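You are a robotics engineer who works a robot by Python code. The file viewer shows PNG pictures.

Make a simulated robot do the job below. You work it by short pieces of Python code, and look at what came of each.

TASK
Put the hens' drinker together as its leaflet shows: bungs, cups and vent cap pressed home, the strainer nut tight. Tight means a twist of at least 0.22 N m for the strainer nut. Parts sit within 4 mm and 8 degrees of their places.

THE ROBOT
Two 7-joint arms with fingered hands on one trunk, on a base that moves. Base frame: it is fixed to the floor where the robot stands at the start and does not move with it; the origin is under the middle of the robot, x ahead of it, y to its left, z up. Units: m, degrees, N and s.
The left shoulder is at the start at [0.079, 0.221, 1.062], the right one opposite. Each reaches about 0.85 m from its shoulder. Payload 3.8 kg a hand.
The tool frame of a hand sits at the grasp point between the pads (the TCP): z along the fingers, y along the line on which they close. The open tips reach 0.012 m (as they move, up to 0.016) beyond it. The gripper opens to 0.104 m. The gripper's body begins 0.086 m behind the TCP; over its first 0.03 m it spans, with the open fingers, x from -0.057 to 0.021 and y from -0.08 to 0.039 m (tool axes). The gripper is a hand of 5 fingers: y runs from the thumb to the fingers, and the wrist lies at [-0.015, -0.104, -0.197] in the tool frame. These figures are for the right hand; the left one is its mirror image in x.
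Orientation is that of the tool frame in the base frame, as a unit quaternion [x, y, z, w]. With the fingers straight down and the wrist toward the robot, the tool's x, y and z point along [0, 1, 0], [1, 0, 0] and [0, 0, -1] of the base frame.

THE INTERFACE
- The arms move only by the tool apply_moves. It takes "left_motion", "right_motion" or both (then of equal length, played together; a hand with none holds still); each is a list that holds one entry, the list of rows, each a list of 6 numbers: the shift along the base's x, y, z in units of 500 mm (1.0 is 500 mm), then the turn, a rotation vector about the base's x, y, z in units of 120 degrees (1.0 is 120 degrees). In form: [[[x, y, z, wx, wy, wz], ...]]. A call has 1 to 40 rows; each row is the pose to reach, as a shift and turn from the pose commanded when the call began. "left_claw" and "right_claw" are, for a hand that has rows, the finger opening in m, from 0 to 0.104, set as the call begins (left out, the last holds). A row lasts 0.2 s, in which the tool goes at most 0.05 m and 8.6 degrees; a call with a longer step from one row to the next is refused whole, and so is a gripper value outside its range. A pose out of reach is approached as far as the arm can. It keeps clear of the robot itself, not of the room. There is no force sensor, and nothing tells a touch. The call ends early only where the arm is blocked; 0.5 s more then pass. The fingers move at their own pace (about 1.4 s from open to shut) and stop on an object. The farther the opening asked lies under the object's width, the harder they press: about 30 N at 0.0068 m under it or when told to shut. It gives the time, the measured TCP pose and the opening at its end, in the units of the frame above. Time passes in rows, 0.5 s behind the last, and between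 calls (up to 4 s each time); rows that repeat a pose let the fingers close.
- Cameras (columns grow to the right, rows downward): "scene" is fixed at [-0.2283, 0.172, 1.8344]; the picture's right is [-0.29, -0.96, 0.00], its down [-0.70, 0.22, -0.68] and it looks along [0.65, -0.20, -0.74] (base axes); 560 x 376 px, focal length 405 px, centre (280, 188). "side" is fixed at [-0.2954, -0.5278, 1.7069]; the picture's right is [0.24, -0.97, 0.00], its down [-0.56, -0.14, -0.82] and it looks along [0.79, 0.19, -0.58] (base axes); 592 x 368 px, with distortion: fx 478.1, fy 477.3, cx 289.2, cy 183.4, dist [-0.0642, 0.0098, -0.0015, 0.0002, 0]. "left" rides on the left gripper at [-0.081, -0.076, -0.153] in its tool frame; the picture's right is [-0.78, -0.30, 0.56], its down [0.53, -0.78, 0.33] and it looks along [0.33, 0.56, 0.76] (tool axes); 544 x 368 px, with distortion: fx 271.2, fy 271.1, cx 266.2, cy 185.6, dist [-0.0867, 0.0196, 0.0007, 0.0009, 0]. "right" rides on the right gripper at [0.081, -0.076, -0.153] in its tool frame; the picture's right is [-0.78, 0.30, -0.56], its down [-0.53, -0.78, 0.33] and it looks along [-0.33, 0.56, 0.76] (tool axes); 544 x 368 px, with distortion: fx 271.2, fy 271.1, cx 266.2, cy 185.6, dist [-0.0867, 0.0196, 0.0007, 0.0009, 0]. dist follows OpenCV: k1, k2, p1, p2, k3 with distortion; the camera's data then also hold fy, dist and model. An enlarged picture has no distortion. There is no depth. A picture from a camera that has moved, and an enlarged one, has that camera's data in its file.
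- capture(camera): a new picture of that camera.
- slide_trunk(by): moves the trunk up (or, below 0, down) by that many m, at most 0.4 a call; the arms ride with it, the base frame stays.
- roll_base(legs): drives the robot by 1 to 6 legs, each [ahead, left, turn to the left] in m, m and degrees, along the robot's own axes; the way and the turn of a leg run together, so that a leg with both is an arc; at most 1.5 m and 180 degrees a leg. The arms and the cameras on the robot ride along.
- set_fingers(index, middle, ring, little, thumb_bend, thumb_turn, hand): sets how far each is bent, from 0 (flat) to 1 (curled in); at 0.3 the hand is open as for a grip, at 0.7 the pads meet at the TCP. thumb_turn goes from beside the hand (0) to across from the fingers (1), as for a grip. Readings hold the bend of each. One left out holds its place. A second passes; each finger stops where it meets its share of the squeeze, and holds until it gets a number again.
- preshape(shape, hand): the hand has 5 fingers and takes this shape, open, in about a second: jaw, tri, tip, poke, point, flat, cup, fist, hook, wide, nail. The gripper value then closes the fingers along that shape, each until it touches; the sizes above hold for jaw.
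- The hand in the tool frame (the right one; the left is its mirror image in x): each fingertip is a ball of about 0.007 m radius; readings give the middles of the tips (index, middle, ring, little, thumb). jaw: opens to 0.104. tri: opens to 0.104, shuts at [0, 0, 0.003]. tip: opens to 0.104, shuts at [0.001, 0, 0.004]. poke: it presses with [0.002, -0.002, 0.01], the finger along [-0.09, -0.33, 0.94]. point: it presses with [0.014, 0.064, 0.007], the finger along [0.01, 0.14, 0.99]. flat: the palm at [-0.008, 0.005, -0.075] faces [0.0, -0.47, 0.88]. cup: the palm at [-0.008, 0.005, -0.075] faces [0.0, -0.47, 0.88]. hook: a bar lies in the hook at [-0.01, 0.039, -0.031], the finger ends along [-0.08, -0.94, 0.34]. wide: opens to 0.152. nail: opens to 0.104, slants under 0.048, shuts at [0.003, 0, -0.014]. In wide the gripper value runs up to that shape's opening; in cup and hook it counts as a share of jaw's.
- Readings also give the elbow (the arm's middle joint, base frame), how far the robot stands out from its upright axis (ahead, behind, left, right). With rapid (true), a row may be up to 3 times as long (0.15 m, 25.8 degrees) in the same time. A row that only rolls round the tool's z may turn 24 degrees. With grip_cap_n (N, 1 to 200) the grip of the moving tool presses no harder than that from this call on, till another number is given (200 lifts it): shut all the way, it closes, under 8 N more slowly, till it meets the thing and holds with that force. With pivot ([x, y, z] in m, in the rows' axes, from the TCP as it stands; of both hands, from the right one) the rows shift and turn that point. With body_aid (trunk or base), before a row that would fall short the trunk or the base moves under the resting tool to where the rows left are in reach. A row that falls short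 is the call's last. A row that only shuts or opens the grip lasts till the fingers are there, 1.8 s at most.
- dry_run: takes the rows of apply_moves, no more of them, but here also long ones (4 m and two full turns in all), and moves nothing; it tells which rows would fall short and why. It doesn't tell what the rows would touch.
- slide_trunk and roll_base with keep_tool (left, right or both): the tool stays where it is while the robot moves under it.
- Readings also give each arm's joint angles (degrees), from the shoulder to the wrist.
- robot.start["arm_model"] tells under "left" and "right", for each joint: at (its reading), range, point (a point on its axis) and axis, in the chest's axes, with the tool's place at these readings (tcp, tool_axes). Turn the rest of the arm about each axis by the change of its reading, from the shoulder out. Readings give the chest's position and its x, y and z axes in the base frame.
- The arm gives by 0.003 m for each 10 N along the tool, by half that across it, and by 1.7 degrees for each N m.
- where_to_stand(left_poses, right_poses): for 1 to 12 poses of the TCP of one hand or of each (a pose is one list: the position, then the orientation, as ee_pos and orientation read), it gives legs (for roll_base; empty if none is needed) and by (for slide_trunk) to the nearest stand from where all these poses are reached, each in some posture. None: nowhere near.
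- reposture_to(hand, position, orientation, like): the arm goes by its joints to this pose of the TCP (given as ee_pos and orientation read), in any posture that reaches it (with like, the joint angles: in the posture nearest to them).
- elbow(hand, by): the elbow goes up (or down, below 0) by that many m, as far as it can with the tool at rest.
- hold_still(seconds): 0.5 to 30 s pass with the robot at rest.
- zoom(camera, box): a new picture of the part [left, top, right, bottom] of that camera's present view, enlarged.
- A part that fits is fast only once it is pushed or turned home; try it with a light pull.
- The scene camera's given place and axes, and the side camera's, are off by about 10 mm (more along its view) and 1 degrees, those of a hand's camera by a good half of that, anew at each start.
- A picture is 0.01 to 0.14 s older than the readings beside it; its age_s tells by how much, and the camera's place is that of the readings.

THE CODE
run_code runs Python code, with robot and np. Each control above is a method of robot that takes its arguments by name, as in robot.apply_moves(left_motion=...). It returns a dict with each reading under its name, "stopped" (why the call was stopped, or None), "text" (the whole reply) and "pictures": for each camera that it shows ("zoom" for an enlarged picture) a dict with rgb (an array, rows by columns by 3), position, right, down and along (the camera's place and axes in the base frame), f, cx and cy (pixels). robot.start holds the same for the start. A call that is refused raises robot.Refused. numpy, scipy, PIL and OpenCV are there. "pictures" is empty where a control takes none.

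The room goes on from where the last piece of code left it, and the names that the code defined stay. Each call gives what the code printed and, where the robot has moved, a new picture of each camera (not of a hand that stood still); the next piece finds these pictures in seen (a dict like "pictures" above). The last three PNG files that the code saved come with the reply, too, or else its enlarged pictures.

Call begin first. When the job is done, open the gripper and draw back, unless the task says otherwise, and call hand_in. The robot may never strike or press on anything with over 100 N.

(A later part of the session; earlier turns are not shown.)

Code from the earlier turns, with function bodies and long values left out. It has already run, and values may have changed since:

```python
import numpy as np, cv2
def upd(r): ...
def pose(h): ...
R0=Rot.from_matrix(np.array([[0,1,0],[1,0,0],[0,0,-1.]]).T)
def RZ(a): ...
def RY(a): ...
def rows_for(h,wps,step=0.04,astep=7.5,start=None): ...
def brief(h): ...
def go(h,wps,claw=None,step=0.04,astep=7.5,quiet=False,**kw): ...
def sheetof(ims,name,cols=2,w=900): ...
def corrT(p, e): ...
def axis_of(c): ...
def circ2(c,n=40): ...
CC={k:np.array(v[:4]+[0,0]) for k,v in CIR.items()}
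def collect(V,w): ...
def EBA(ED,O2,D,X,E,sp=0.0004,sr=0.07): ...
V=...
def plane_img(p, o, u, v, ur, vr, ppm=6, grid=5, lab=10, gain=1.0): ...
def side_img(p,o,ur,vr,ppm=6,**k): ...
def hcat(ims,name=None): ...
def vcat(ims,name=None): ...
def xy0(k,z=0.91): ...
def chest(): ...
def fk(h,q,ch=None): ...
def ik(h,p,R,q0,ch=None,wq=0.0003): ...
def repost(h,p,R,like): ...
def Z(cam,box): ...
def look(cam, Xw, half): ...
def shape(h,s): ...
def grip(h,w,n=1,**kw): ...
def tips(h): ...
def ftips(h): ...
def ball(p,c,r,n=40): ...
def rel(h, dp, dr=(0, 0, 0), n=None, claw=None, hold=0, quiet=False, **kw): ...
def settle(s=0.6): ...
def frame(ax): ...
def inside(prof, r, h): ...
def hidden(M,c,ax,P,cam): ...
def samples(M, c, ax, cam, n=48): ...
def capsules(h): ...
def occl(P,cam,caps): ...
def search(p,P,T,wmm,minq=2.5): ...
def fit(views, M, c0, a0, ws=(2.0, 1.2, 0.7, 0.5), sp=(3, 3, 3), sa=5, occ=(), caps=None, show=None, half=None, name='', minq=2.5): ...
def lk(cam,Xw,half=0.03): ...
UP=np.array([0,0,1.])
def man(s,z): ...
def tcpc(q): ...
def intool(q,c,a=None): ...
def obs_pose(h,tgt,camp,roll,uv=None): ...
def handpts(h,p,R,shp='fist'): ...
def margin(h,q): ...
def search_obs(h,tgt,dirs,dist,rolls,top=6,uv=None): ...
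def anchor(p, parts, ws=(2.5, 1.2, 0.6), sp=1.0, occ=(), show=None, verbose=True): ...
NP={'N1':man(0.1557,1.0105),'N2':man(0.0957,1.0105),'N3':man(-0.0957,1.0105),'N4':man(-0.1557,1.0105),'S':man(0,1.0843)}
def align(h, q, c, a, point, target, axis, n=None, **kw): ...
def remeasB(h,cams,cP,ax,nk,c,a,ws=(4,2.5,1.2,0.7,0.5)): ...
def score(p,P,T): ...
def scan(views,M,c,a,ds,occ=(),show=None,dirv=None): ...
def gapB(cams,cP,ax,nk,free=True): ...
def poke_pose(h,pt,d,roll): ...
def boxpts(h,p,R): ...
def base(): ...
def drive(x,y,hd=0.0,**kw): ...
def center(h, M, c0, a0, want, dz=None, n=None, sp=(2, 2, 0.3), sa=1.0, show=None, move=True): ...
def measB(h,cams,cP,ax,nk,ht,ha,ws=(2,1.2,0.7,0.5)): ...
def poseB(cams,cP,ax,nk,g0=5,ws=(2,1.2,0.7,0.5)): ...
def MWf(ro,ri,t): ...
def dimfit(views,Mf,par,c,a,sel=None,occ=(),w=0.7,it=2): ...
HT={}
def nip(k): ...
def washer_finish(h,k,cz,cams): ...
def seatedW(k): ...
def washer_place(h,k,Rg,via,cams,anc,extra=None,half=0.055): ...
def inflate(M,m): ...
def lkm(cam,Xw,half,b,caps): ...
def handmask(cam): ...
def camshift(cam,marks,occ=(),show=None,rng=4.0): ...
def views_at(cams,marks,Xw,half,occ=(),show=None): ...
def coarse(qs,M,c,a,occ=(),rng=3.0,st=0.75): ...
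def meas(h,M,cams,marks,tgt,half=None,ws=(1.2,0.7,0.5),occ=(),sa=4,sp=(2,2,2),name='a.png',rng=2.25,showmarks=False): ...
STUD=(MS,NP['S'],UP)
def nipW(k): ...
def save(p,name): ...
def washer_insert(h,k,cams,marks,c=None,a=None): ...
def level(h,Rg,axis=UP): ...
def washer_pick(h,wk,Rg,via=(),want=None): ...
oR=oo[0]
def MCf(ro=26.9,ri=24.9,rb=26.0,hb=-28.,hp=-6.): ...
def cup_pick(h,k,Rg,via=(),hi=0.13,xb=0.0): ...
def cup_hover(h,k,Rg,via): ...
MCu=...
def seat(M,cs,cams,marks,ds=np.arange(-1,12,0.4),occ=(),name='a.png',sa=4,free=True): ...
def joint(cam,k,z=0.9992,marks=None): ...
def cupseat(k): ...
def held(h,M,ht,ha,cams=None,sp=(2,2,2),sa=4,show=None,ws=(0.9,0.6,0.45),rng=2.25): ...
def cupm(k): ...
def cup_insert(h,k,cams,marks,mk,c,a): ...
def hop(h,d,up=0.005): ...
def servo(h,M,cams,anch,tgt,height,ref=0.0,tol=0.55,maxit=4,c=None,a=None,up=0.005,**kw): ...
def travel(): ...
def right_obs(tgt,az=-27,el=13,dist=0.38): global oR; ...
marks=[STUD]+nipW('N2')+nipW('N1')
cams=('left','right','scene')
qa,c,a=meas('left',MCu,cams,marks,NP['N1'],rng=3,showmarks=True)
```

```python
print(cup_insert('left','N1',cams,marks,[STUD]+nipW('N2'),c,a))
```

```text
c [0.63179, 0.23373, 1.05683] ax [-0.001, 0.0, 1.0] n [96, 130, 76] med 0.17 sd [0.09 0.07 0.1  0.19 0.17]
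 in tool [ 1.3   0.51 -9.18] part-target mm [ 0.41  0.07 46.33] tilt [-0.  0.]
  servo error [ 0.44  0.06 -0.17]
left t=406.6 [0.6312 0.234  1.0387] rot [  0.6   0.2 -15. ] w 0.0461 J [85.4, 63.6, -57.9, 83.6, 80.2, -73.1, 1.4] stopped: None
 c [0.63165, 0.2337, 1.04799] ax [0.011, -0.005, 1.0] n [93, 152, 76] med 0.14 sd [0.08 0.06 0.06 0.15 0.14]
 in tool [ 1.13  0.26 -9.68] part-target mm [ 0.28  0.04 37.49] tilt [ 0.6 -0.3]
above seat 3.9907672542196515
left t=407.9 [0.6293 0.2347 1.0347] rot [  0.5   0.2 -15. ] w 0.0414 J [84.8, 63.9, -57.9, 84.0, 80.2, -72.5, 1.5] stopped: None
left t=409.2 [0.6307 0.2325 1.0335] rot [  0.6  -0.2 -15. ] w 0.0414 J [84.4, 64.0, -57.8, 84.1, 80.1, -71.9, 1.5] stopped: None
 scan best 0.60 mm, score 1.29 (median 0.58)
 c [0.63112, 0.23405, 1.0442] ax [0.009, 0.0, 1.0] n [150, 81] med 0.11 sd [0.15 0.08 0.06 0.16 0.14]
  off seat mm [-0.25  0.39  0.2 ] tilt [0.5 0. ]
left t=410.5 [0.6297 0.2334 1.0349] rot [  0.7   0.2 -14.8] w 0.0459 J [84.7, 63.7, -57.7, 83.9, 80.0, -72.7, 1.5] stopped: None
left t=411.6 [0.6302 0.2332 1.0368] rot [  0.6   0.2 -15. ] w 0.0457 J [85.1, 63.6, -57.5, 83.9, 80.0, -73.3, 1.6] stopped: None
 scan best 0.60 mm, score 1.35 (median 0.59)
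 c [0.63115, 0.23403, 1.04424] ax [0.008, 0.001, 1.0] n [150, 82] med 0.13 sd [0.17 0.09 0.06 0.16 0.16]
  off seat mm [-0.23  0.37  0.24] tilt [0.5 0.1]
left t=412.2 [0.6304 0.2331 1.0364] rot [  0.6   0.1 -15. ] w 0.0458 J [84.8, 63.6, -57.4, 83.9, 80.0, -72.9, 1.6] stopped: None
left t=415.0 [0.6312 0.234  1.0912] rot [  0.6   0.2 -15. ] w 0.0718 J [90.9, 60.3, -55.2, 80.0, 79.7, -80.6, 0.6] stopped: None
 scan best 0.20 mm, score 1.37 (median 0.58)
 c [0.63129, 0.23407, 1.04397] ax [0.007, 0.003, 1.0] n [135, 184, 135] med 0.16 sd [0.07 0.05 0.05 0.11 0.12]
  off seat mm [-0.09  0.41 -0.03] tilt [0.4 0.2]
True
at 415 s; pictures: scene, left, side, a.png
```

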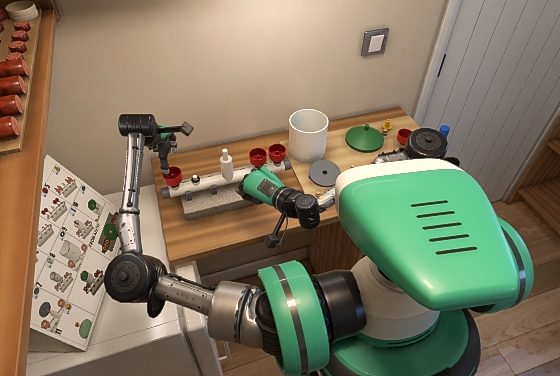

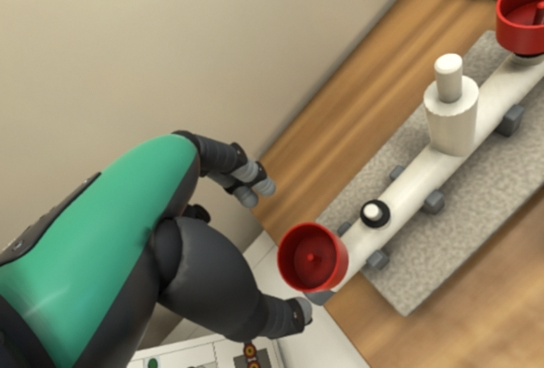

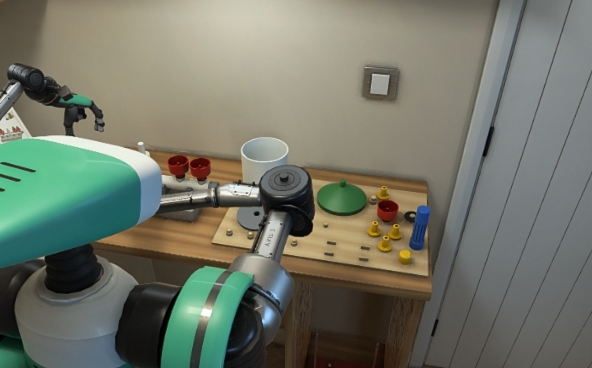

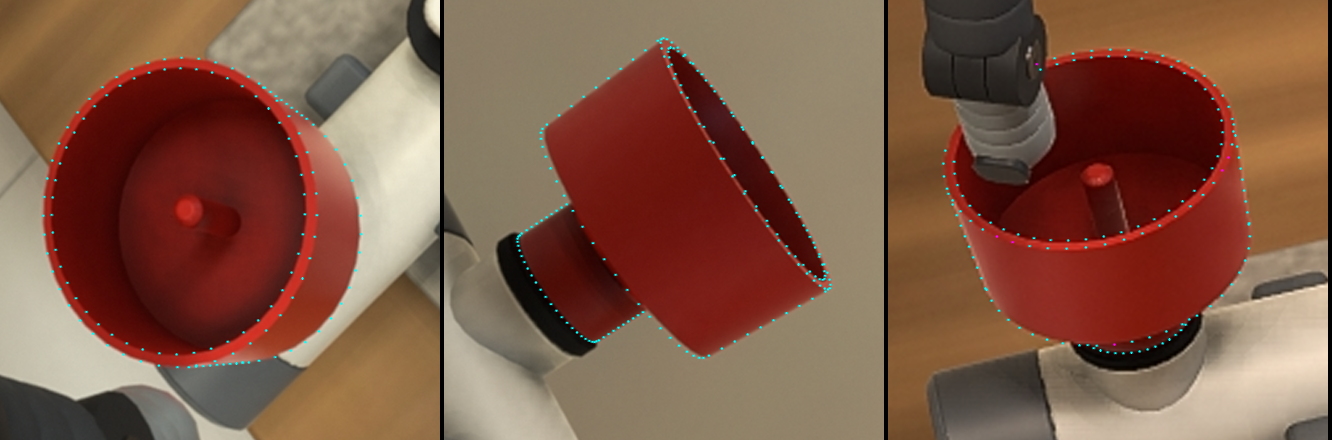

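```python
def travel():
    b=base()
    p,R=pose('right'); go('right',[(np.r_[p[0]-0.01,p[1]-0.02,max(1.15,p[2])],None),([b[0]+0.44,b[1]-0.3,1.16],RZ(15)*R0)],quiet=True)
    go('left',[(np.r_[pose('left')[0][:2],max(1.15,pose('left')[0][2])],None),([b[0]+0.46,b[1]+0.2,1.18],RZ(-20)*R0)],quiet=True)
travel()
drive(0.08,-0.60)
cup_pick('left','C3',R0,xb=0.0008,hi=0.16)
```

```text
base [0.0849, -0.6022, -0.1] None L [0.5398, -0.4023, 1.1775] R [0.5174, -0.9049, 1.1612]
left t=427.0 [ 0.6934 -0.5567  0.9844] rot [-0.2  0.   0. ] w 0.0713 J [89.5, 26.1, -75.0, 88.4, 50.3, -81.9, 59.6] stopped: None
 c [0.69376, -0.55529, 0.95357] ax [-0.005, 0.004, 1.0] n [134] med 0.07 sd [0.08 0.1  0.19 0.25 0.28]
  in tool [ 1.0638  0.9605 30.5028] need [ -0.0074   0.1016 -39.5036]
left t=427.8 [ 0.6948 -0.5557  0.9707] rot [-0.2  0.   0. ] w 0.0713 J [88.2, 26.2, -75.5, 88.4, 49.2, -80.8, 60.0] stopped: None
 c [0.69479, -0.55732, 0.9529] ax [-0.001, 0.004, 1.0] n [132] med 0.13 sd [0.1  0.13 0.23 0.3  0.38]
  in tool [ 0.5473  0.0519 16.4166] need [ -0.9547  -0.319  -25.4156]
left t=429.0 [ 0.6924 -0.5582  0.9449] rot [-0.2  0.   0. ] w 0.0713 J [87.0, 26.8, -78.0, 89.0, 48.0, -78.4, 61.9] stopped: None
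 c [0.69451, -0.55545, 0.95365] ax [-0.007, 0.004, 1.0] n [108] med 0.08 sd [0.11 0.1  0.21 0.24 0.27]
  in tool [ 1.9143  2.5959 -7.7052] need [ 1.5976  1.1124 -1.2944]
left t=429.5 [ 0.6941 -0.5573  0.9449] rot [-0.2  0.   0. ] w 0.0713 J [87.0, 26.7, -78.0, 88.6, 48.0, -78.3, 61.6] stopped: None
tri 0.0483 [0.53, 0.54, 0.95, 0.96, 0.49, 1.0] [[-0.0077, 0.0293, 0.0045], [0.0086, 0.0272, 0.0036], [0.0256, -0.0066, -0.0562], [0.036, -0.0079, -0.0617], [0.0007, -0.0355, 0.0036]]
left t=432.4 [ 0.6944 -0.5568  0.9715] rot [-0.2  0.   0. ] w 0.0453 J [88.8, 26.3, -76.2, 88.3, 49.7, -80.5, 60.3] stopped: None
tri 0.0453 [0.53, 0.54, 1.0, 1.0, 0.52, 1.0] [[-0.0077, 0.0293, 0.0045], [0.0086, 0.0272, 0.0036], [0.0258, -0.0052, -0.0646], [0.0364, -0.0061, -0.0709], [0.0002, -0.0335, 0.0029]]
 c [0.69437, -0.55397, 0.97791] ax [-0.007, 0.027, 1.0] n [90] med 0.10 sd [0.18 0.15 0.39 0.36 0.34]
  in tool mm [ 1.7   0.65 -8.02] [ 0.0249 -0.0061 -0.9997]
at 432 s; pictures: scene, right, left, side, c.png
```

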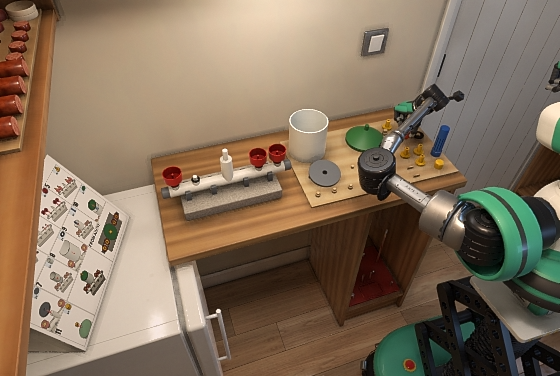

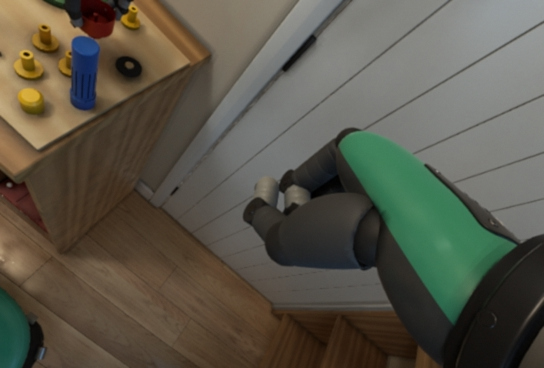

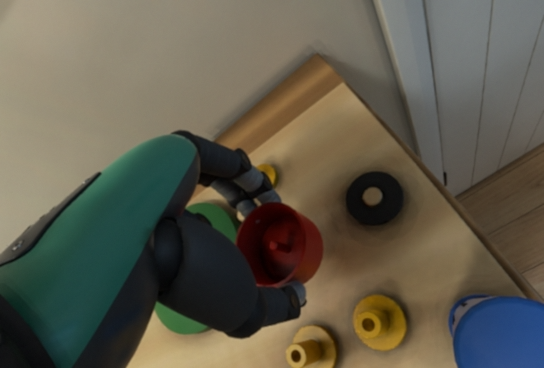

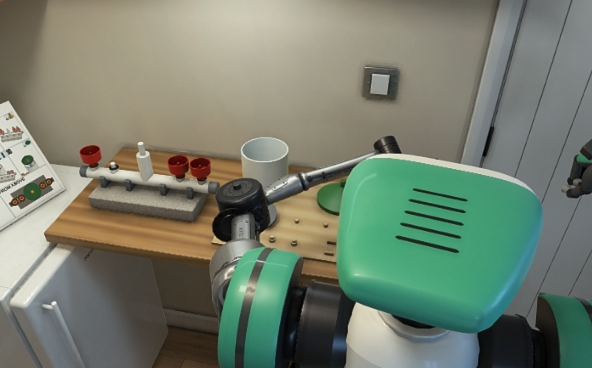

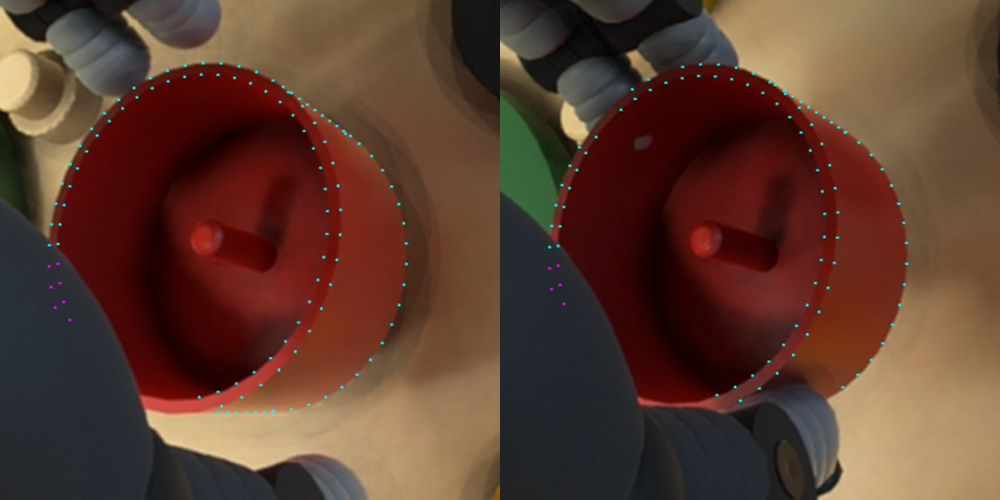

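```python
go('left',[([0.69,-0.55,1.08],None,0.02),([0.55,-0.40,1.16],RZ(-20)*R0)])
drive(0.03,-0.14)
cup_hover('left','N2',RZ(-15)*R0,[([0.55,0.17,1.14],RZ(-15)*R0)])
right_obs(NP['N2']+[0,0.0,0],az=-24)
marks=[STUD,cupm('N1')]+nipW('N2'); cams=('left','right','scene')
qa,c,a=meas('left',MCu,cams,marks,NP['N2'],rng=3)
print(cup_insert('left','N2',cams,marks,[STUD,cupm('N1')],c,a))
```

```text
left t=435.2 [ 0.5484 -0.3975  1.1596] rot [  0.2  -0.5 -19.8] w 0.0453 J [95.5, 61.4, -51.3, 115.9, 84.3, -92.5, 31.9] stopped: None
base [0.0275, -0.1529, -0.3] None L [0.4929, 0.0469, 1.1594] R [0.4578, -0.4571, 1.1608]
left t=441.6 [0.6313 0.1712 1.0546] rot [  1.5   0.2 -15. ] w 0.0458 J [85.6, 59.9, -57.3, 87.6, 75.4, -75.8, 8.7] stopped: None
0 m26 az-24 el13 roll-55 [0.4818 0.0187 1.0614] [ 91.  10. -87. 118.   8. -82.  62.] zmin 1.029 near 0.201 elbow [ 0.37 -0.4   1.12] turn 50
right t=445.2 [0.4814 0.0177 1.0612] rot [ -9.5 -44.5  36.7] w 0.0959 J [98.1, 10.0, -92.6, 117.9, 11.2, -81.4, 68.8] stopped: None
 c [0.63198, 0.17115, 1.06367] ax [0.001, -0.028, 1.0] n [89, 131, 84] med 0.16 sd [0.08 0.06 0.07 0.19 0.14]
 in tool [ 0.41 -0.45 -9.85] part-target mm [-1.46 -2.54 53.17] tilt [ 0.1 -1.6]
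 c [0.6331, 0.1724, 1.05674] ax [0.007, -0.022, 1.0] n [97, 148, 87] med 0.15 sd [0.08 0.06 0.07 0.16 0.16]
 in tool [ 0.42 -0.31 -9.52] part-target mm [-0.34 -1.3  46.24] tilt [ 0.4 -1.3]
 c [0.63412, 0.17294, 1.05767] ax [0.003, -0.027, 1.0] n [93, 136, 83] med 0.17 sd [0.08 0.06 0.07 0.19 0.16]
 in tool [ 0.42 -0.43 -9.72] part-target mm [ 0.68 -0.75 47.17] tilt [ 0.2 -1.5]
 c [0.63396, 0.1729, 1.0567] ax [0.003, -0.028, 1.0] n [94, 145, 86] med 0.16 sd [0.09 0.06 0.08 0.17 0.15]
 in tool [ 0.56 -0.33 -9.45] part-target mm [ 0.52 -0.79 46.2 ] tilt [ 0.2 -1.6]
 c [0.63375, 0.1722, 1.05655] ax [0.005, -0.03, 1.0] n [90, 146, 83] med 0.18 sd [0.09 0.07 0.07 0.16 0.19]
 in tool [ 0.68 -0.4  -9.52] part-target mm [ 0.31 -1.49 46.05] tilt [ 0.3 -1.7]
  servo error [ 0.11 -0.16 -0.42]
left t=450.6 [0.6333 0.173  1.0382] rot [  1.5   0.2 -15. ] w 0.0461 J [83.0, 60.3, -57.3, 87.9, 74.7, -73.6, 8.7] stopped: None
 c [0.63373, 0.17276, 1.04809] ax [0.004, -0.029, 1.0] n [93, 148, 79] med 0.18 sd [0.08 0.07 0.06 0.14 0.2 ]
 in tool [ 1.08 -0.61 -9.87] part-target mm [ 0.29 -0.94 37.59] tilt [ 0.2 -1.7]
above seat 4.086326145358088
left t=451.8 [0.6335 0.1735 1.0339] rot [  1.5   0.2 -15. ] w 0.0422 J [82.5, 60.6, -57.3, 88.1, 74.6, -73.0, 8.7] stopped: None
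left t=453.1 [0.633  0.1738 1.0344] rot [  1.5  -0.3 -15. ] w 0.0415 J [82.0, 60.6, -57.2, 88.2, 74.5, -72.4, 8.6] stopped: None
 scan best 0.60 mm, score 1.30 (median 0.61)
 c [0.63364, 0.1741, 1.04402] ax [0.008, -0.0, 1.0] n [144, 78] med 0.18 sd [0.19 0.1  0.08 0.2  0.22]
  off seat mm [0.2  0.41 0.02] tilt [ 0.4 -0. ]
left t=454.4 [0.6326 0.1737 1.0348] rot [  1.5   0.  -15. ] w 0.0451 J [82.3, 60.6, -57.1, 88.2, 74.6, -73.0, 8.5] stopped: None
left t=455.5 [0.6341 0.1732 1.0372] rot [  1.5   0.3 -15. ] w 0.0467 J [82.7, 60.3, -56.9, 88.0, 74.7, -73.6, 8.5] stopped: None
 scan best 0.60 mm, score 1.34 (median 0.65)
 c [0.63379, 0.17408, 1.04413] ax [0.017, 0.001, 1.0] n [147, 85] med 0.19 sd [0.17 0.1  0.07 0.16 0.2 ]
  off seat mm [0.35 0.39 0.13] tilt [1.  0.1]
left t=456.3 [0.6342 0.1731 1.0368] rot [  1.4   0.1 -15. ] w 0.0467 J [82.4, 60.4, -56.8, 88.1, 74.6, -73.3, 8.5] stopped: None
left t=459.1 [0.6331 0.1729 1.0904] rot [  1.3   0.2 -15. ] w 0.0708 J [88.3, 57.3, -54.7, 84.7, 75.1, -80.6, 7.5] stopped: None
 scan best 0.20 mm, score 1.41 (median 0.60)
 c [0.63329, 0.17372, 1.04405] ax [0.006, 0.003, 1.0] n [135, 183, 137] med 0.15 sd [0.07 0.05 0.05 0.12 0.11]
  off seat mm [-0.15  0.02  0.05] tilt [0.3 0.2]
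True
at 459 s; pictures: scene, right, left, side, a.png
```

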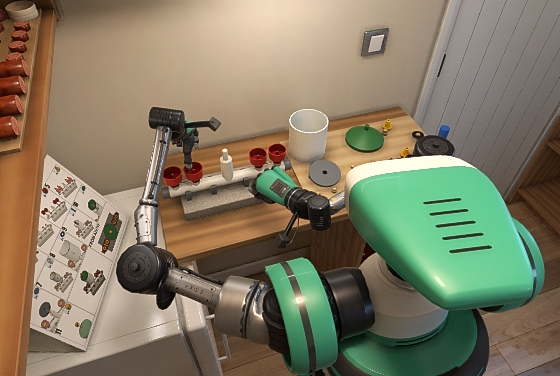

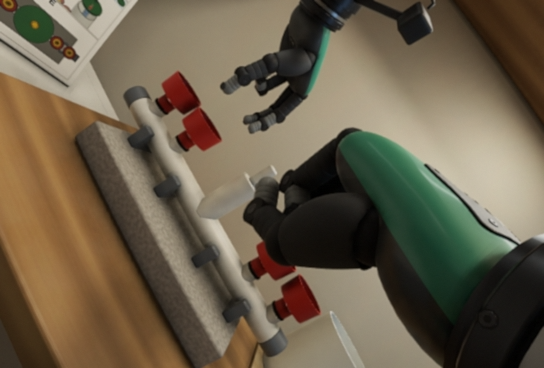

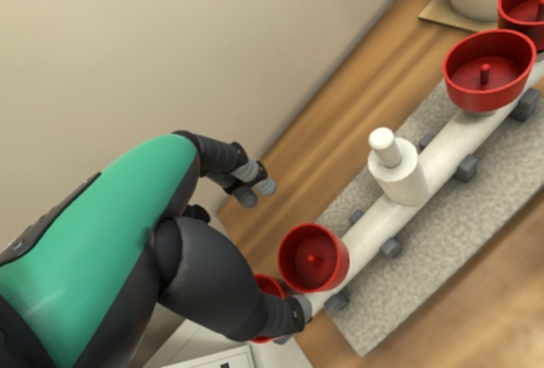

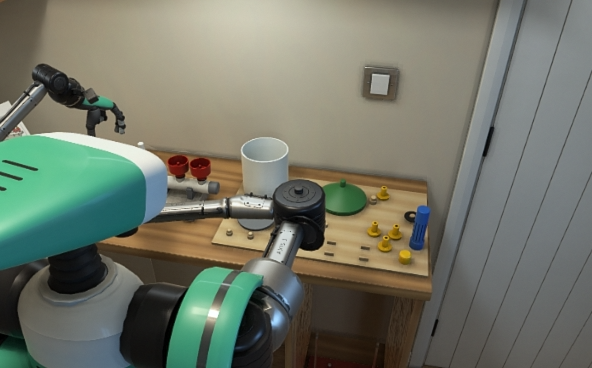

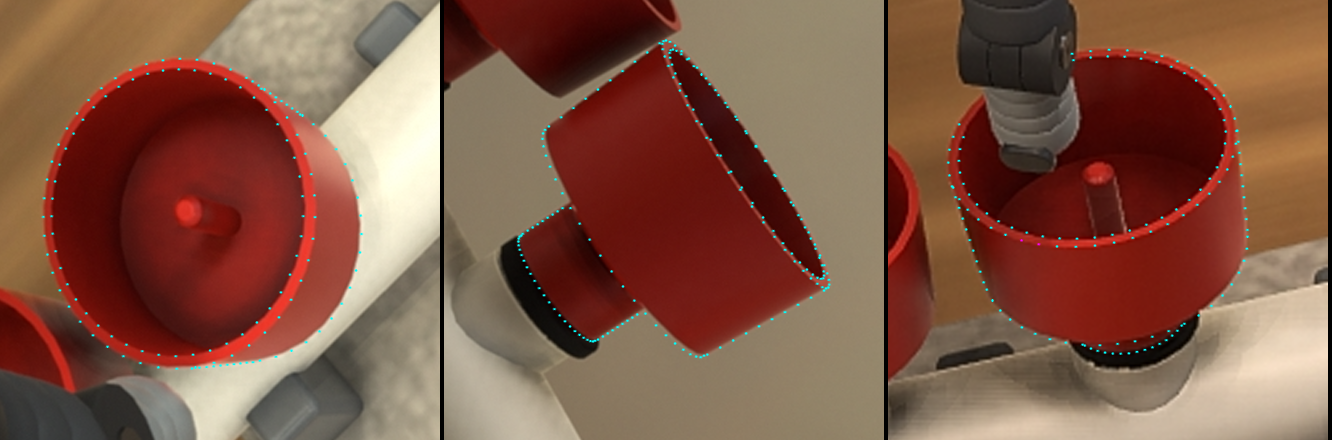

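```python
def MFf(rs=7.5,rd=17.,h1=-26.,h2=-34.):
    return dict(prof=[(3.5,0),(rs,0),(rs,h1),(rd,h1),(rd,h2),(3.5,h2)],edges=[('c',3.5,0),('c',rs-0.15,-0.15),('s',rs,h1+1,rs,-1),('c',rd-0.15,h1-0.15),('c',rd-0.1,h2+0.1),('s',rd,h2+1,rd,h1-1)],half=0.03,mid=-18,ns=8)
FP={}
for k,vs in (('F1',(1,8,16,17)),('F2',(1,2,7,8,9,16,17)),('F3',(1,8,16,17)),('F4',(1,8,9,16))):
    par,c=dimfit([V[i] for i in vs],MFf,[7.5,17,-26,-34],CC[k][:3],UP,w=0.8,it=2); FP[k]=np.r_[CC[k][:2],0.9437]
MF=MFf(7.5,17,-26,-34)
def float_pick(h,k,Rg,via=(),hi=0.17,xb=0.0):
    c0=FP[k]; want=[xb,0.001,-0.0045]
    wps=list(via)+[(c0+[0,0,hi],Rg),(c0+[0,0,0.03],Rg,0.02)]
    t=robot.dry_run(**{h+'_motion':[rows_for(h,wps+[(c0-[0,0,0.01],Rg)])]})['text']
    if 'every row' not in t: print(t); return
    go(h,wps,claw=0.03); sh=[]
    center(h,MF,c0,UP,want,dz=-0.014); center(h,MF,c0,UP,want)
    d=center(h,MF,c0,UP,want,show=sh,move=False)
    if np.abs(d).max()>0.0008: rel(h,d*0.7,n=1)
    grip(h,0.0,grip_cap_n=4,n=2); tips(h); rel(h,[0,0,0.025],n=5); tips(h)
    HT[h]=held(h,MF,[xb,0.003,-0.0045],[0,0,-1],show=sh,sp=(1.5,1.5,1.5),rng=3,ws=(1.5,0.9,0.5)); sheetof(sh,'c.png',2,500)
travel()
drive(0.05,-0.56)
float_pick('left','F4',RZ(-5)*R0,xb=0.0008)
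```

```text
dims [  7.1851  16.7079 -26.6905 -33.2092] c [ 0.7879 -0.5413  0.9436] med 0.19704895597403027
dims [  7.3899  16.8409 -26.7177 -33.0088] c [ 0.6328 -0.5308  0.9435] med 0.18420910549943223
dims [  7.2381  16.8231 -26.6963 -33.2258] c [ 0.6337 -0.5827  0.9437] med 0.1760058044478495
dims [  7.4828  16.9392 -26.6582 -33.1897] c [ 0.5847 -0.5612  0.9436] med 0.13960997788935936
base [0.055, -0.5485, 0.2] None L [0.512, -0.3473, 1.1802] R [0.491, -0.8474, 1.1599]
left t=470.4 [ 0.5837 -0.5624  0.9722] rot [ 0.1 -0.1 -5.2] w 0.0293 J [86.7, 24.7, -77.1, 102.2, 47.4, -86.8, 68.3] stopped: None
 c [0.58489, -0.56014, 0.94377] ax [-0.002, 0.001, 1.0] n [182] med 0.13 sd [0.14 0.13 0.27 0.25 0.3 ]
  in tool [ 2.2556  1.0844 29.1257] need [  0.3085   1.4884 -33.6229]
left t=471.3 [ 0.5848 -0.5611  0.9581] rot [ 0.1 -0.1 -5.1] w 0.0293 J [85.3, 25.2, -77.8, 102.3, 46.0, -85.5, 68.6] stopped: None
 c [0.58374, -0.56095, 0.94365] ax [-0.004, -0.004, 1.0] n [176] med 0.14 sd [0.14 0.13 0.28 0.28 0.32]
  in tool [-0.08    0.7184 15.2231] need [ -0.284   -0.8259 -19.7254]
left t=472.2 [ 0.5821 -0.5624  0.9394] rot [ 0.1 -0.1 -5.3] w 0.0293 J [83.5, 25.0, -79.0, 102.2, 44.0, -84.3, 69.4] stopped: None
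 c [0.58556, -0.56233, 0.94353] ax [-0.002, -0.002, 1.0] n [169] med 0.13 sd [0.15 0.14 0.27 0.29 0.28]
  in tool [ 1.7635  1.3608 -4.1766] need [ 0.4482  0.9266 -0.322 ]
left t=472.9 [ 0.5832 -0.5621  0.94  ] rot [ 0.2  0.  -5.1] w 0.0293 J [83.5, 25.3, -78.9, 102.4, 44.1, -84.4, 69.4] stopped: None
tri 0.0072 [0.68, 0.68, 0.99, 1.0, 0.67, 1.0] [[-0.0084, 0.0092, 0.0042], [0.0096, 0.0096, 0.0036], [0.025, -0.007, -0.0608], [0.037, -0.0065, -0.0668], [-0.0001, -0.0116, 0.0028]]
left t=476.2 [ 0.5825 -0.5611  0.965 ] rot [ 0.1 -0.2 -5.1] w 0.0073 J [86.4, 25.1, -77.9, 102.4, 46.9, -86.0, 68.8] stopped: None
tri 0.0073 [0.68, 0.68, 1.0, 1.0, 0.66, 1.0] [[-0.0084, 0.0092, 0.0042], [0.0096, 0.0096, 0.0036], [0.025, -0.0062, -0.0619], [0.037, -0.0066, -0.068], [-0.0001, -0.0116, 0.0028]]
 c [0.58617, -0.56089, 0.96955] ax [0.021, -0.002, 1.0] n [128] med 0.15 sd [0.52 0.45 1.02 0.43 0.52]
  in tool mm [ 1.2   3.05 -5.02] [ 0.0008  0.0245 -0.9997]
at 476 s; pictures: scene, right, left, side, c.png
```

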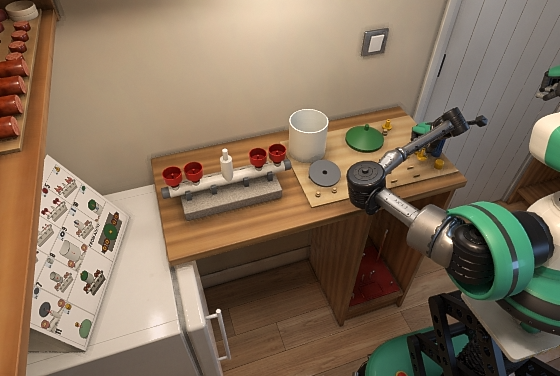

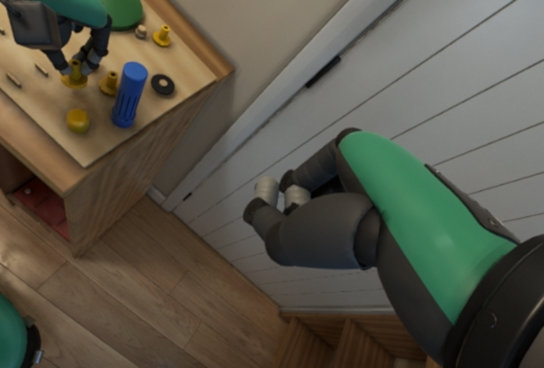

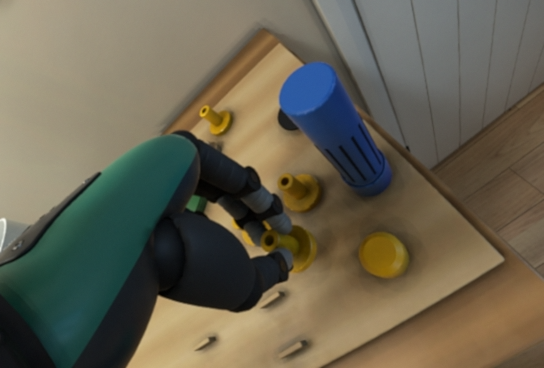

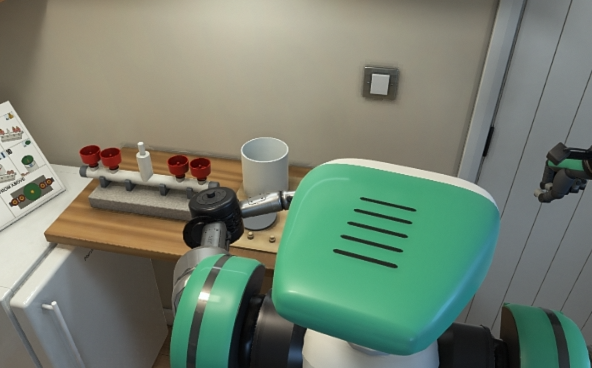

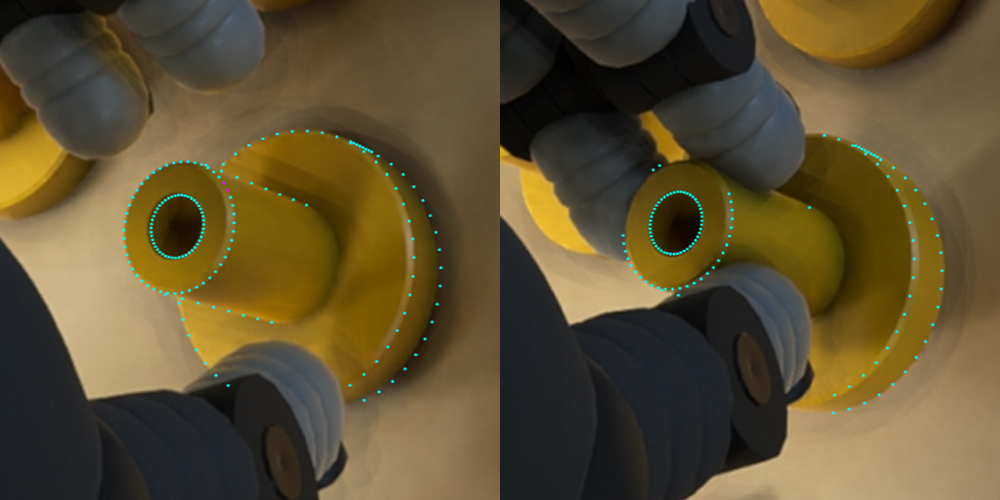

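```python
MF=MFf(7.45,16.9,-26.6,-33.3); MF['prof']=MFf(7.5,17,-26,-34)['prof']
def pin(k): return np.array([NP[k][0],NP[k][1],1.038])
def float_hover(h,k,Rg,via):
    Rg=level(h,Rg); pT=pin(k)+[0,0,0.044]-Rg.apply(HT[h][0])
    go(h,list(via)+[(pT+[0,0,0.025],Rg,0.03),(pT,Rg,0.008)])
go('left',[([0.58,-0.555,1.08],None,0.02),([0.53,-0.35,1.16],RZ(-20)*R0)])
drive(0.03,-0.14)
float_hover('left','N1',RZ(-15)*R0,[([0.55,0.22,1.14],RZ(-15)*R0)])
right_obs(NP['N1']+[0,-0.02,0.035],az=-22,el=16)
marks=[STUD,cupm('N1'),cupm('N2')]; cams=('left','right','scene')
qa,c,a=meas('left',MF,cams,marks,pin('N1'),rng=3,showmarks=True)
```

```text
left t=479.1 [ 0.5329 -0.3531  1.1606] rot [  0.1   0.2 -20. ] w 0.0056 J [94.7, 58.4, -51.3, 111.9, 82.6, -93.1, 30.3] stopped: None
base [0.0296, -0.1385, -0.3] None L [0.5117, 0.0564, 1.1593] R [0.4686, -0.4399, 1.1589]
left t=485.0 [0.6276 0.2373 1.079 ] rot [ -0.2  -1.4 -15. ] w 0.0052 J [81.8, 62.9, -50.2, 83.3, 78.8, -76.4, 0.7] stopped: None
0 m25 az-22 el16 roll-55 [0.4772 0.0652 1.1069] [111.   2. -92. 110.  27. -81.  72.] zmin 1.077 near 0.201 elbow [ 0.36 -0.34  1.23] turn 47
right t=488.8 [0.479  0.0653 1.1076] rot [-10.6 -41.3  35.2] w 0.0959 J [104.4, 1.8, -87.1, 110.1, 22.5, -84.5, 66.1] stopped: None
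 c [0.63215, 0.23506, 1.08198] ax [0.023, 0.021, 1.0] n [117, 114, 95] med 0.19 sd [0.15 0.13 0.1  0.31 0.31]
 in tool [ 1.24  3.79 -4.44] part-target mm [ 0.78  1.4  43.98] tilt [1.3 1.2]
at 489 s; pictures: scene, right, left, side, a.png
```

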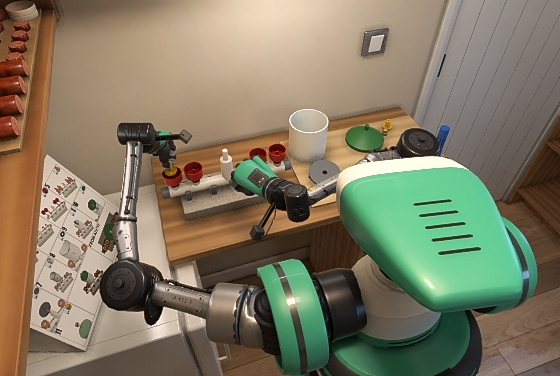

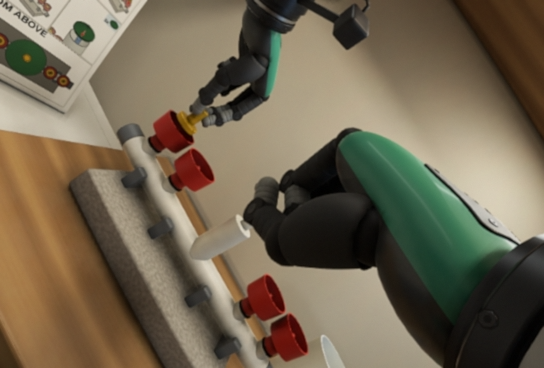

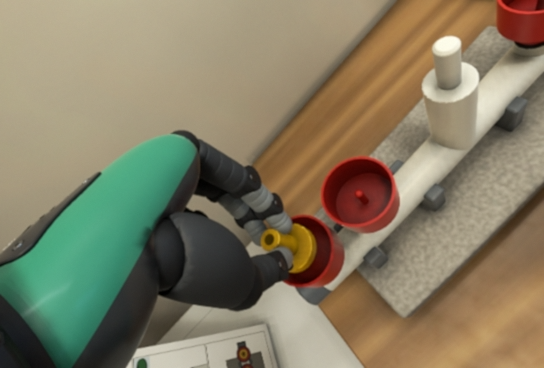

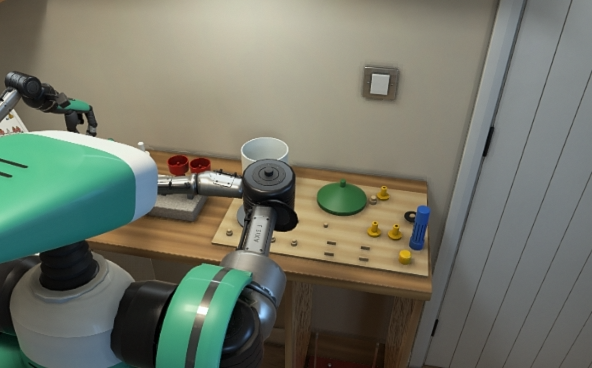

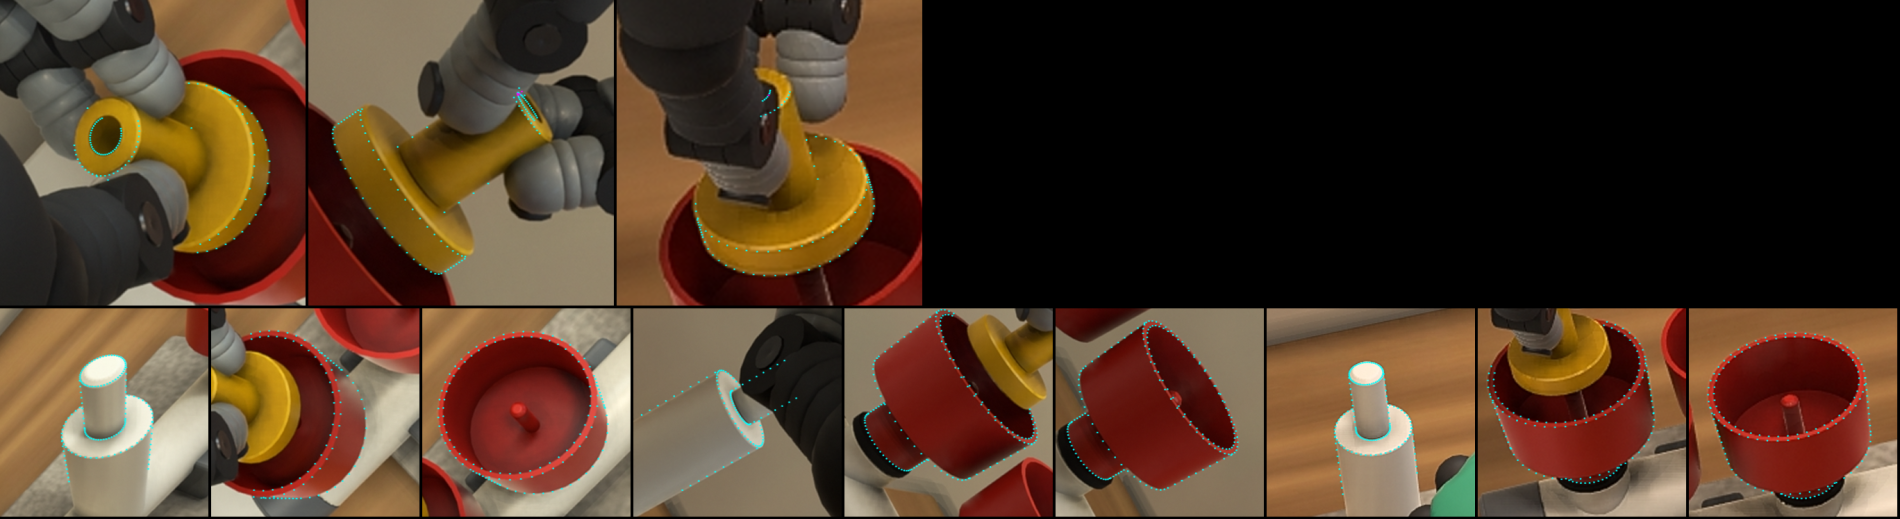

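```python
MFs=dict(MF)
def float_insert(h,k,cams,marks,c,a,off=(0,0)):
    tg=pin(k)+[off[0]/1000,off[1]/1000,0]
    c,a,e=servo(h,MF,cams,marks,tg,3.0,ref=-34,maxit=4,tol=0.55,c=c,a=a)
    if np.linalg.norm(e[:2])>0.8: return False
    z0=HT[h][0][2]
    rel(h,[-e[0]/2000,-e[1]/2000,-0.009-e[2]/1000],n=6)
    qa,c,a=meas(h,MF,cams,marks,tg,rng=3); dep=(tg[2]-(c[2]-0.034))*1000; print('pin engaged mm',dep,'slip',(HT[h][0][2]-z0)*1000)
    if dep<4 or np.degrees(np.linalg.norm(a[:2]))>6: return False
    rel(h,[0,0,-(15-dep)/1000],n=4)
    grip(h,0.024); rel(h,[0,0,0.045],n=4)
    c,a=seat(MFs,np.array([tg[0],tg[1],1.0525]),cams,marks,ds=np.arange(-4,12,0.5),name='b.png'); return True
print(float_insert('left','N1',cams,marks,c,a,off=(0,0.2)))
```

```text
c [0.63204, 0.23356, 1.07466] ax [-0.012, -0.073, 0.997] n [122, 119, 90] med 0.19 sd [0.13 0.11 0.12 0.29 0.24]
 in tool [ 0.51  3.67 -3.92] part-target mm [ 0.66 -0.3  36.66] tilt [-0.7 -4.2]
 c [0.63118, 0.23212, 1.07547] ax [-0.019, -0.021, 1.0] n [116, 122, 87] med 0.15 sd [0.11 0.09 0.07 0.26 0.21]
 in tool [ 0.74  3.29 -4.99] part-target mm [-0.2  -1.74 37.47] tilt [-1.1 -1.2]
 c [0.63067, 0.23335, 1.07565] ax [-0.004, -0.015, 1.0] n [130, 129, 102] med 0.15 sd [0.1  0.09 0.06 0.25 0.21]
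 in tool [ 1.04  3.48 -5.18] part-target mm [-0.71 -0.5  37.65] tilt [-0.2 -0.8]
 c [0.63091, 0.23292, 1.07556] ax [-0.004, -0.014, 1.0] n [130, 131, 100] med 0.15 sd [0.11 0.08 0.07 0.25 0.2 ]
 in tool [ 1.07  3.45 -5.18] part-target mm [-0.47 -0.94 37.56] tilt [-0.2 -0.8]
  servo error [-0.33 -0.45  0.57]
left t=494.6 [0.6277 0.2347 1.0603] rot [ -0.2  -1.4 -15.1] w 0.0045 J [81.5, 64.4, -52.9, 84.6, 79.7, -73.5, 1.3] stopped: None
 c [0.63151, 0.23371, 1.06455] ax [-0.009, -0.006, 1.0] n [126, 58, 70] med 0.12 sd [0.1  0.09 0.07 0.28 0.24]
 in tool [ 0.94  3.33 -4.83] part-target mm [ 0.13 -0.15 26.55] tilt [-0.5 -0.3]
pin engaged mm 7.446254643523442 slip 0.347996450981089
left t=495.7 [0.6273 0.2338 1.053 ] rot [ -0.2  -1.4 -15.1] w 0.0043 J [80.5, 64.7, -53.0, 85.1, 79.6, -72.5, 1.4] stopped: None
left t=498.6 [0.627  0.2345 1.098 ] rot [ -0.2  -1.4 -15.1] w 0.0231 J [85.7, 62.1, -51.2, 82.2, 79.3, -78.9, 0.8] stopped: None
 scan best 0.00 mm, score 1.05 (median 0.54)
 c [0.63151, 0.23293, 1.05288] ax [-0.012, -0.003, 1.0] n [181, 102, 130] med 0.12 sd [0.08 0.06 0.07 0.24 0.18]
  off seat mm [ 0.13 -0.93  0.38] tilt [-0.7 -0.2]
True
at 499 s; pictures: scene, left, side, a.png, b.png
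```

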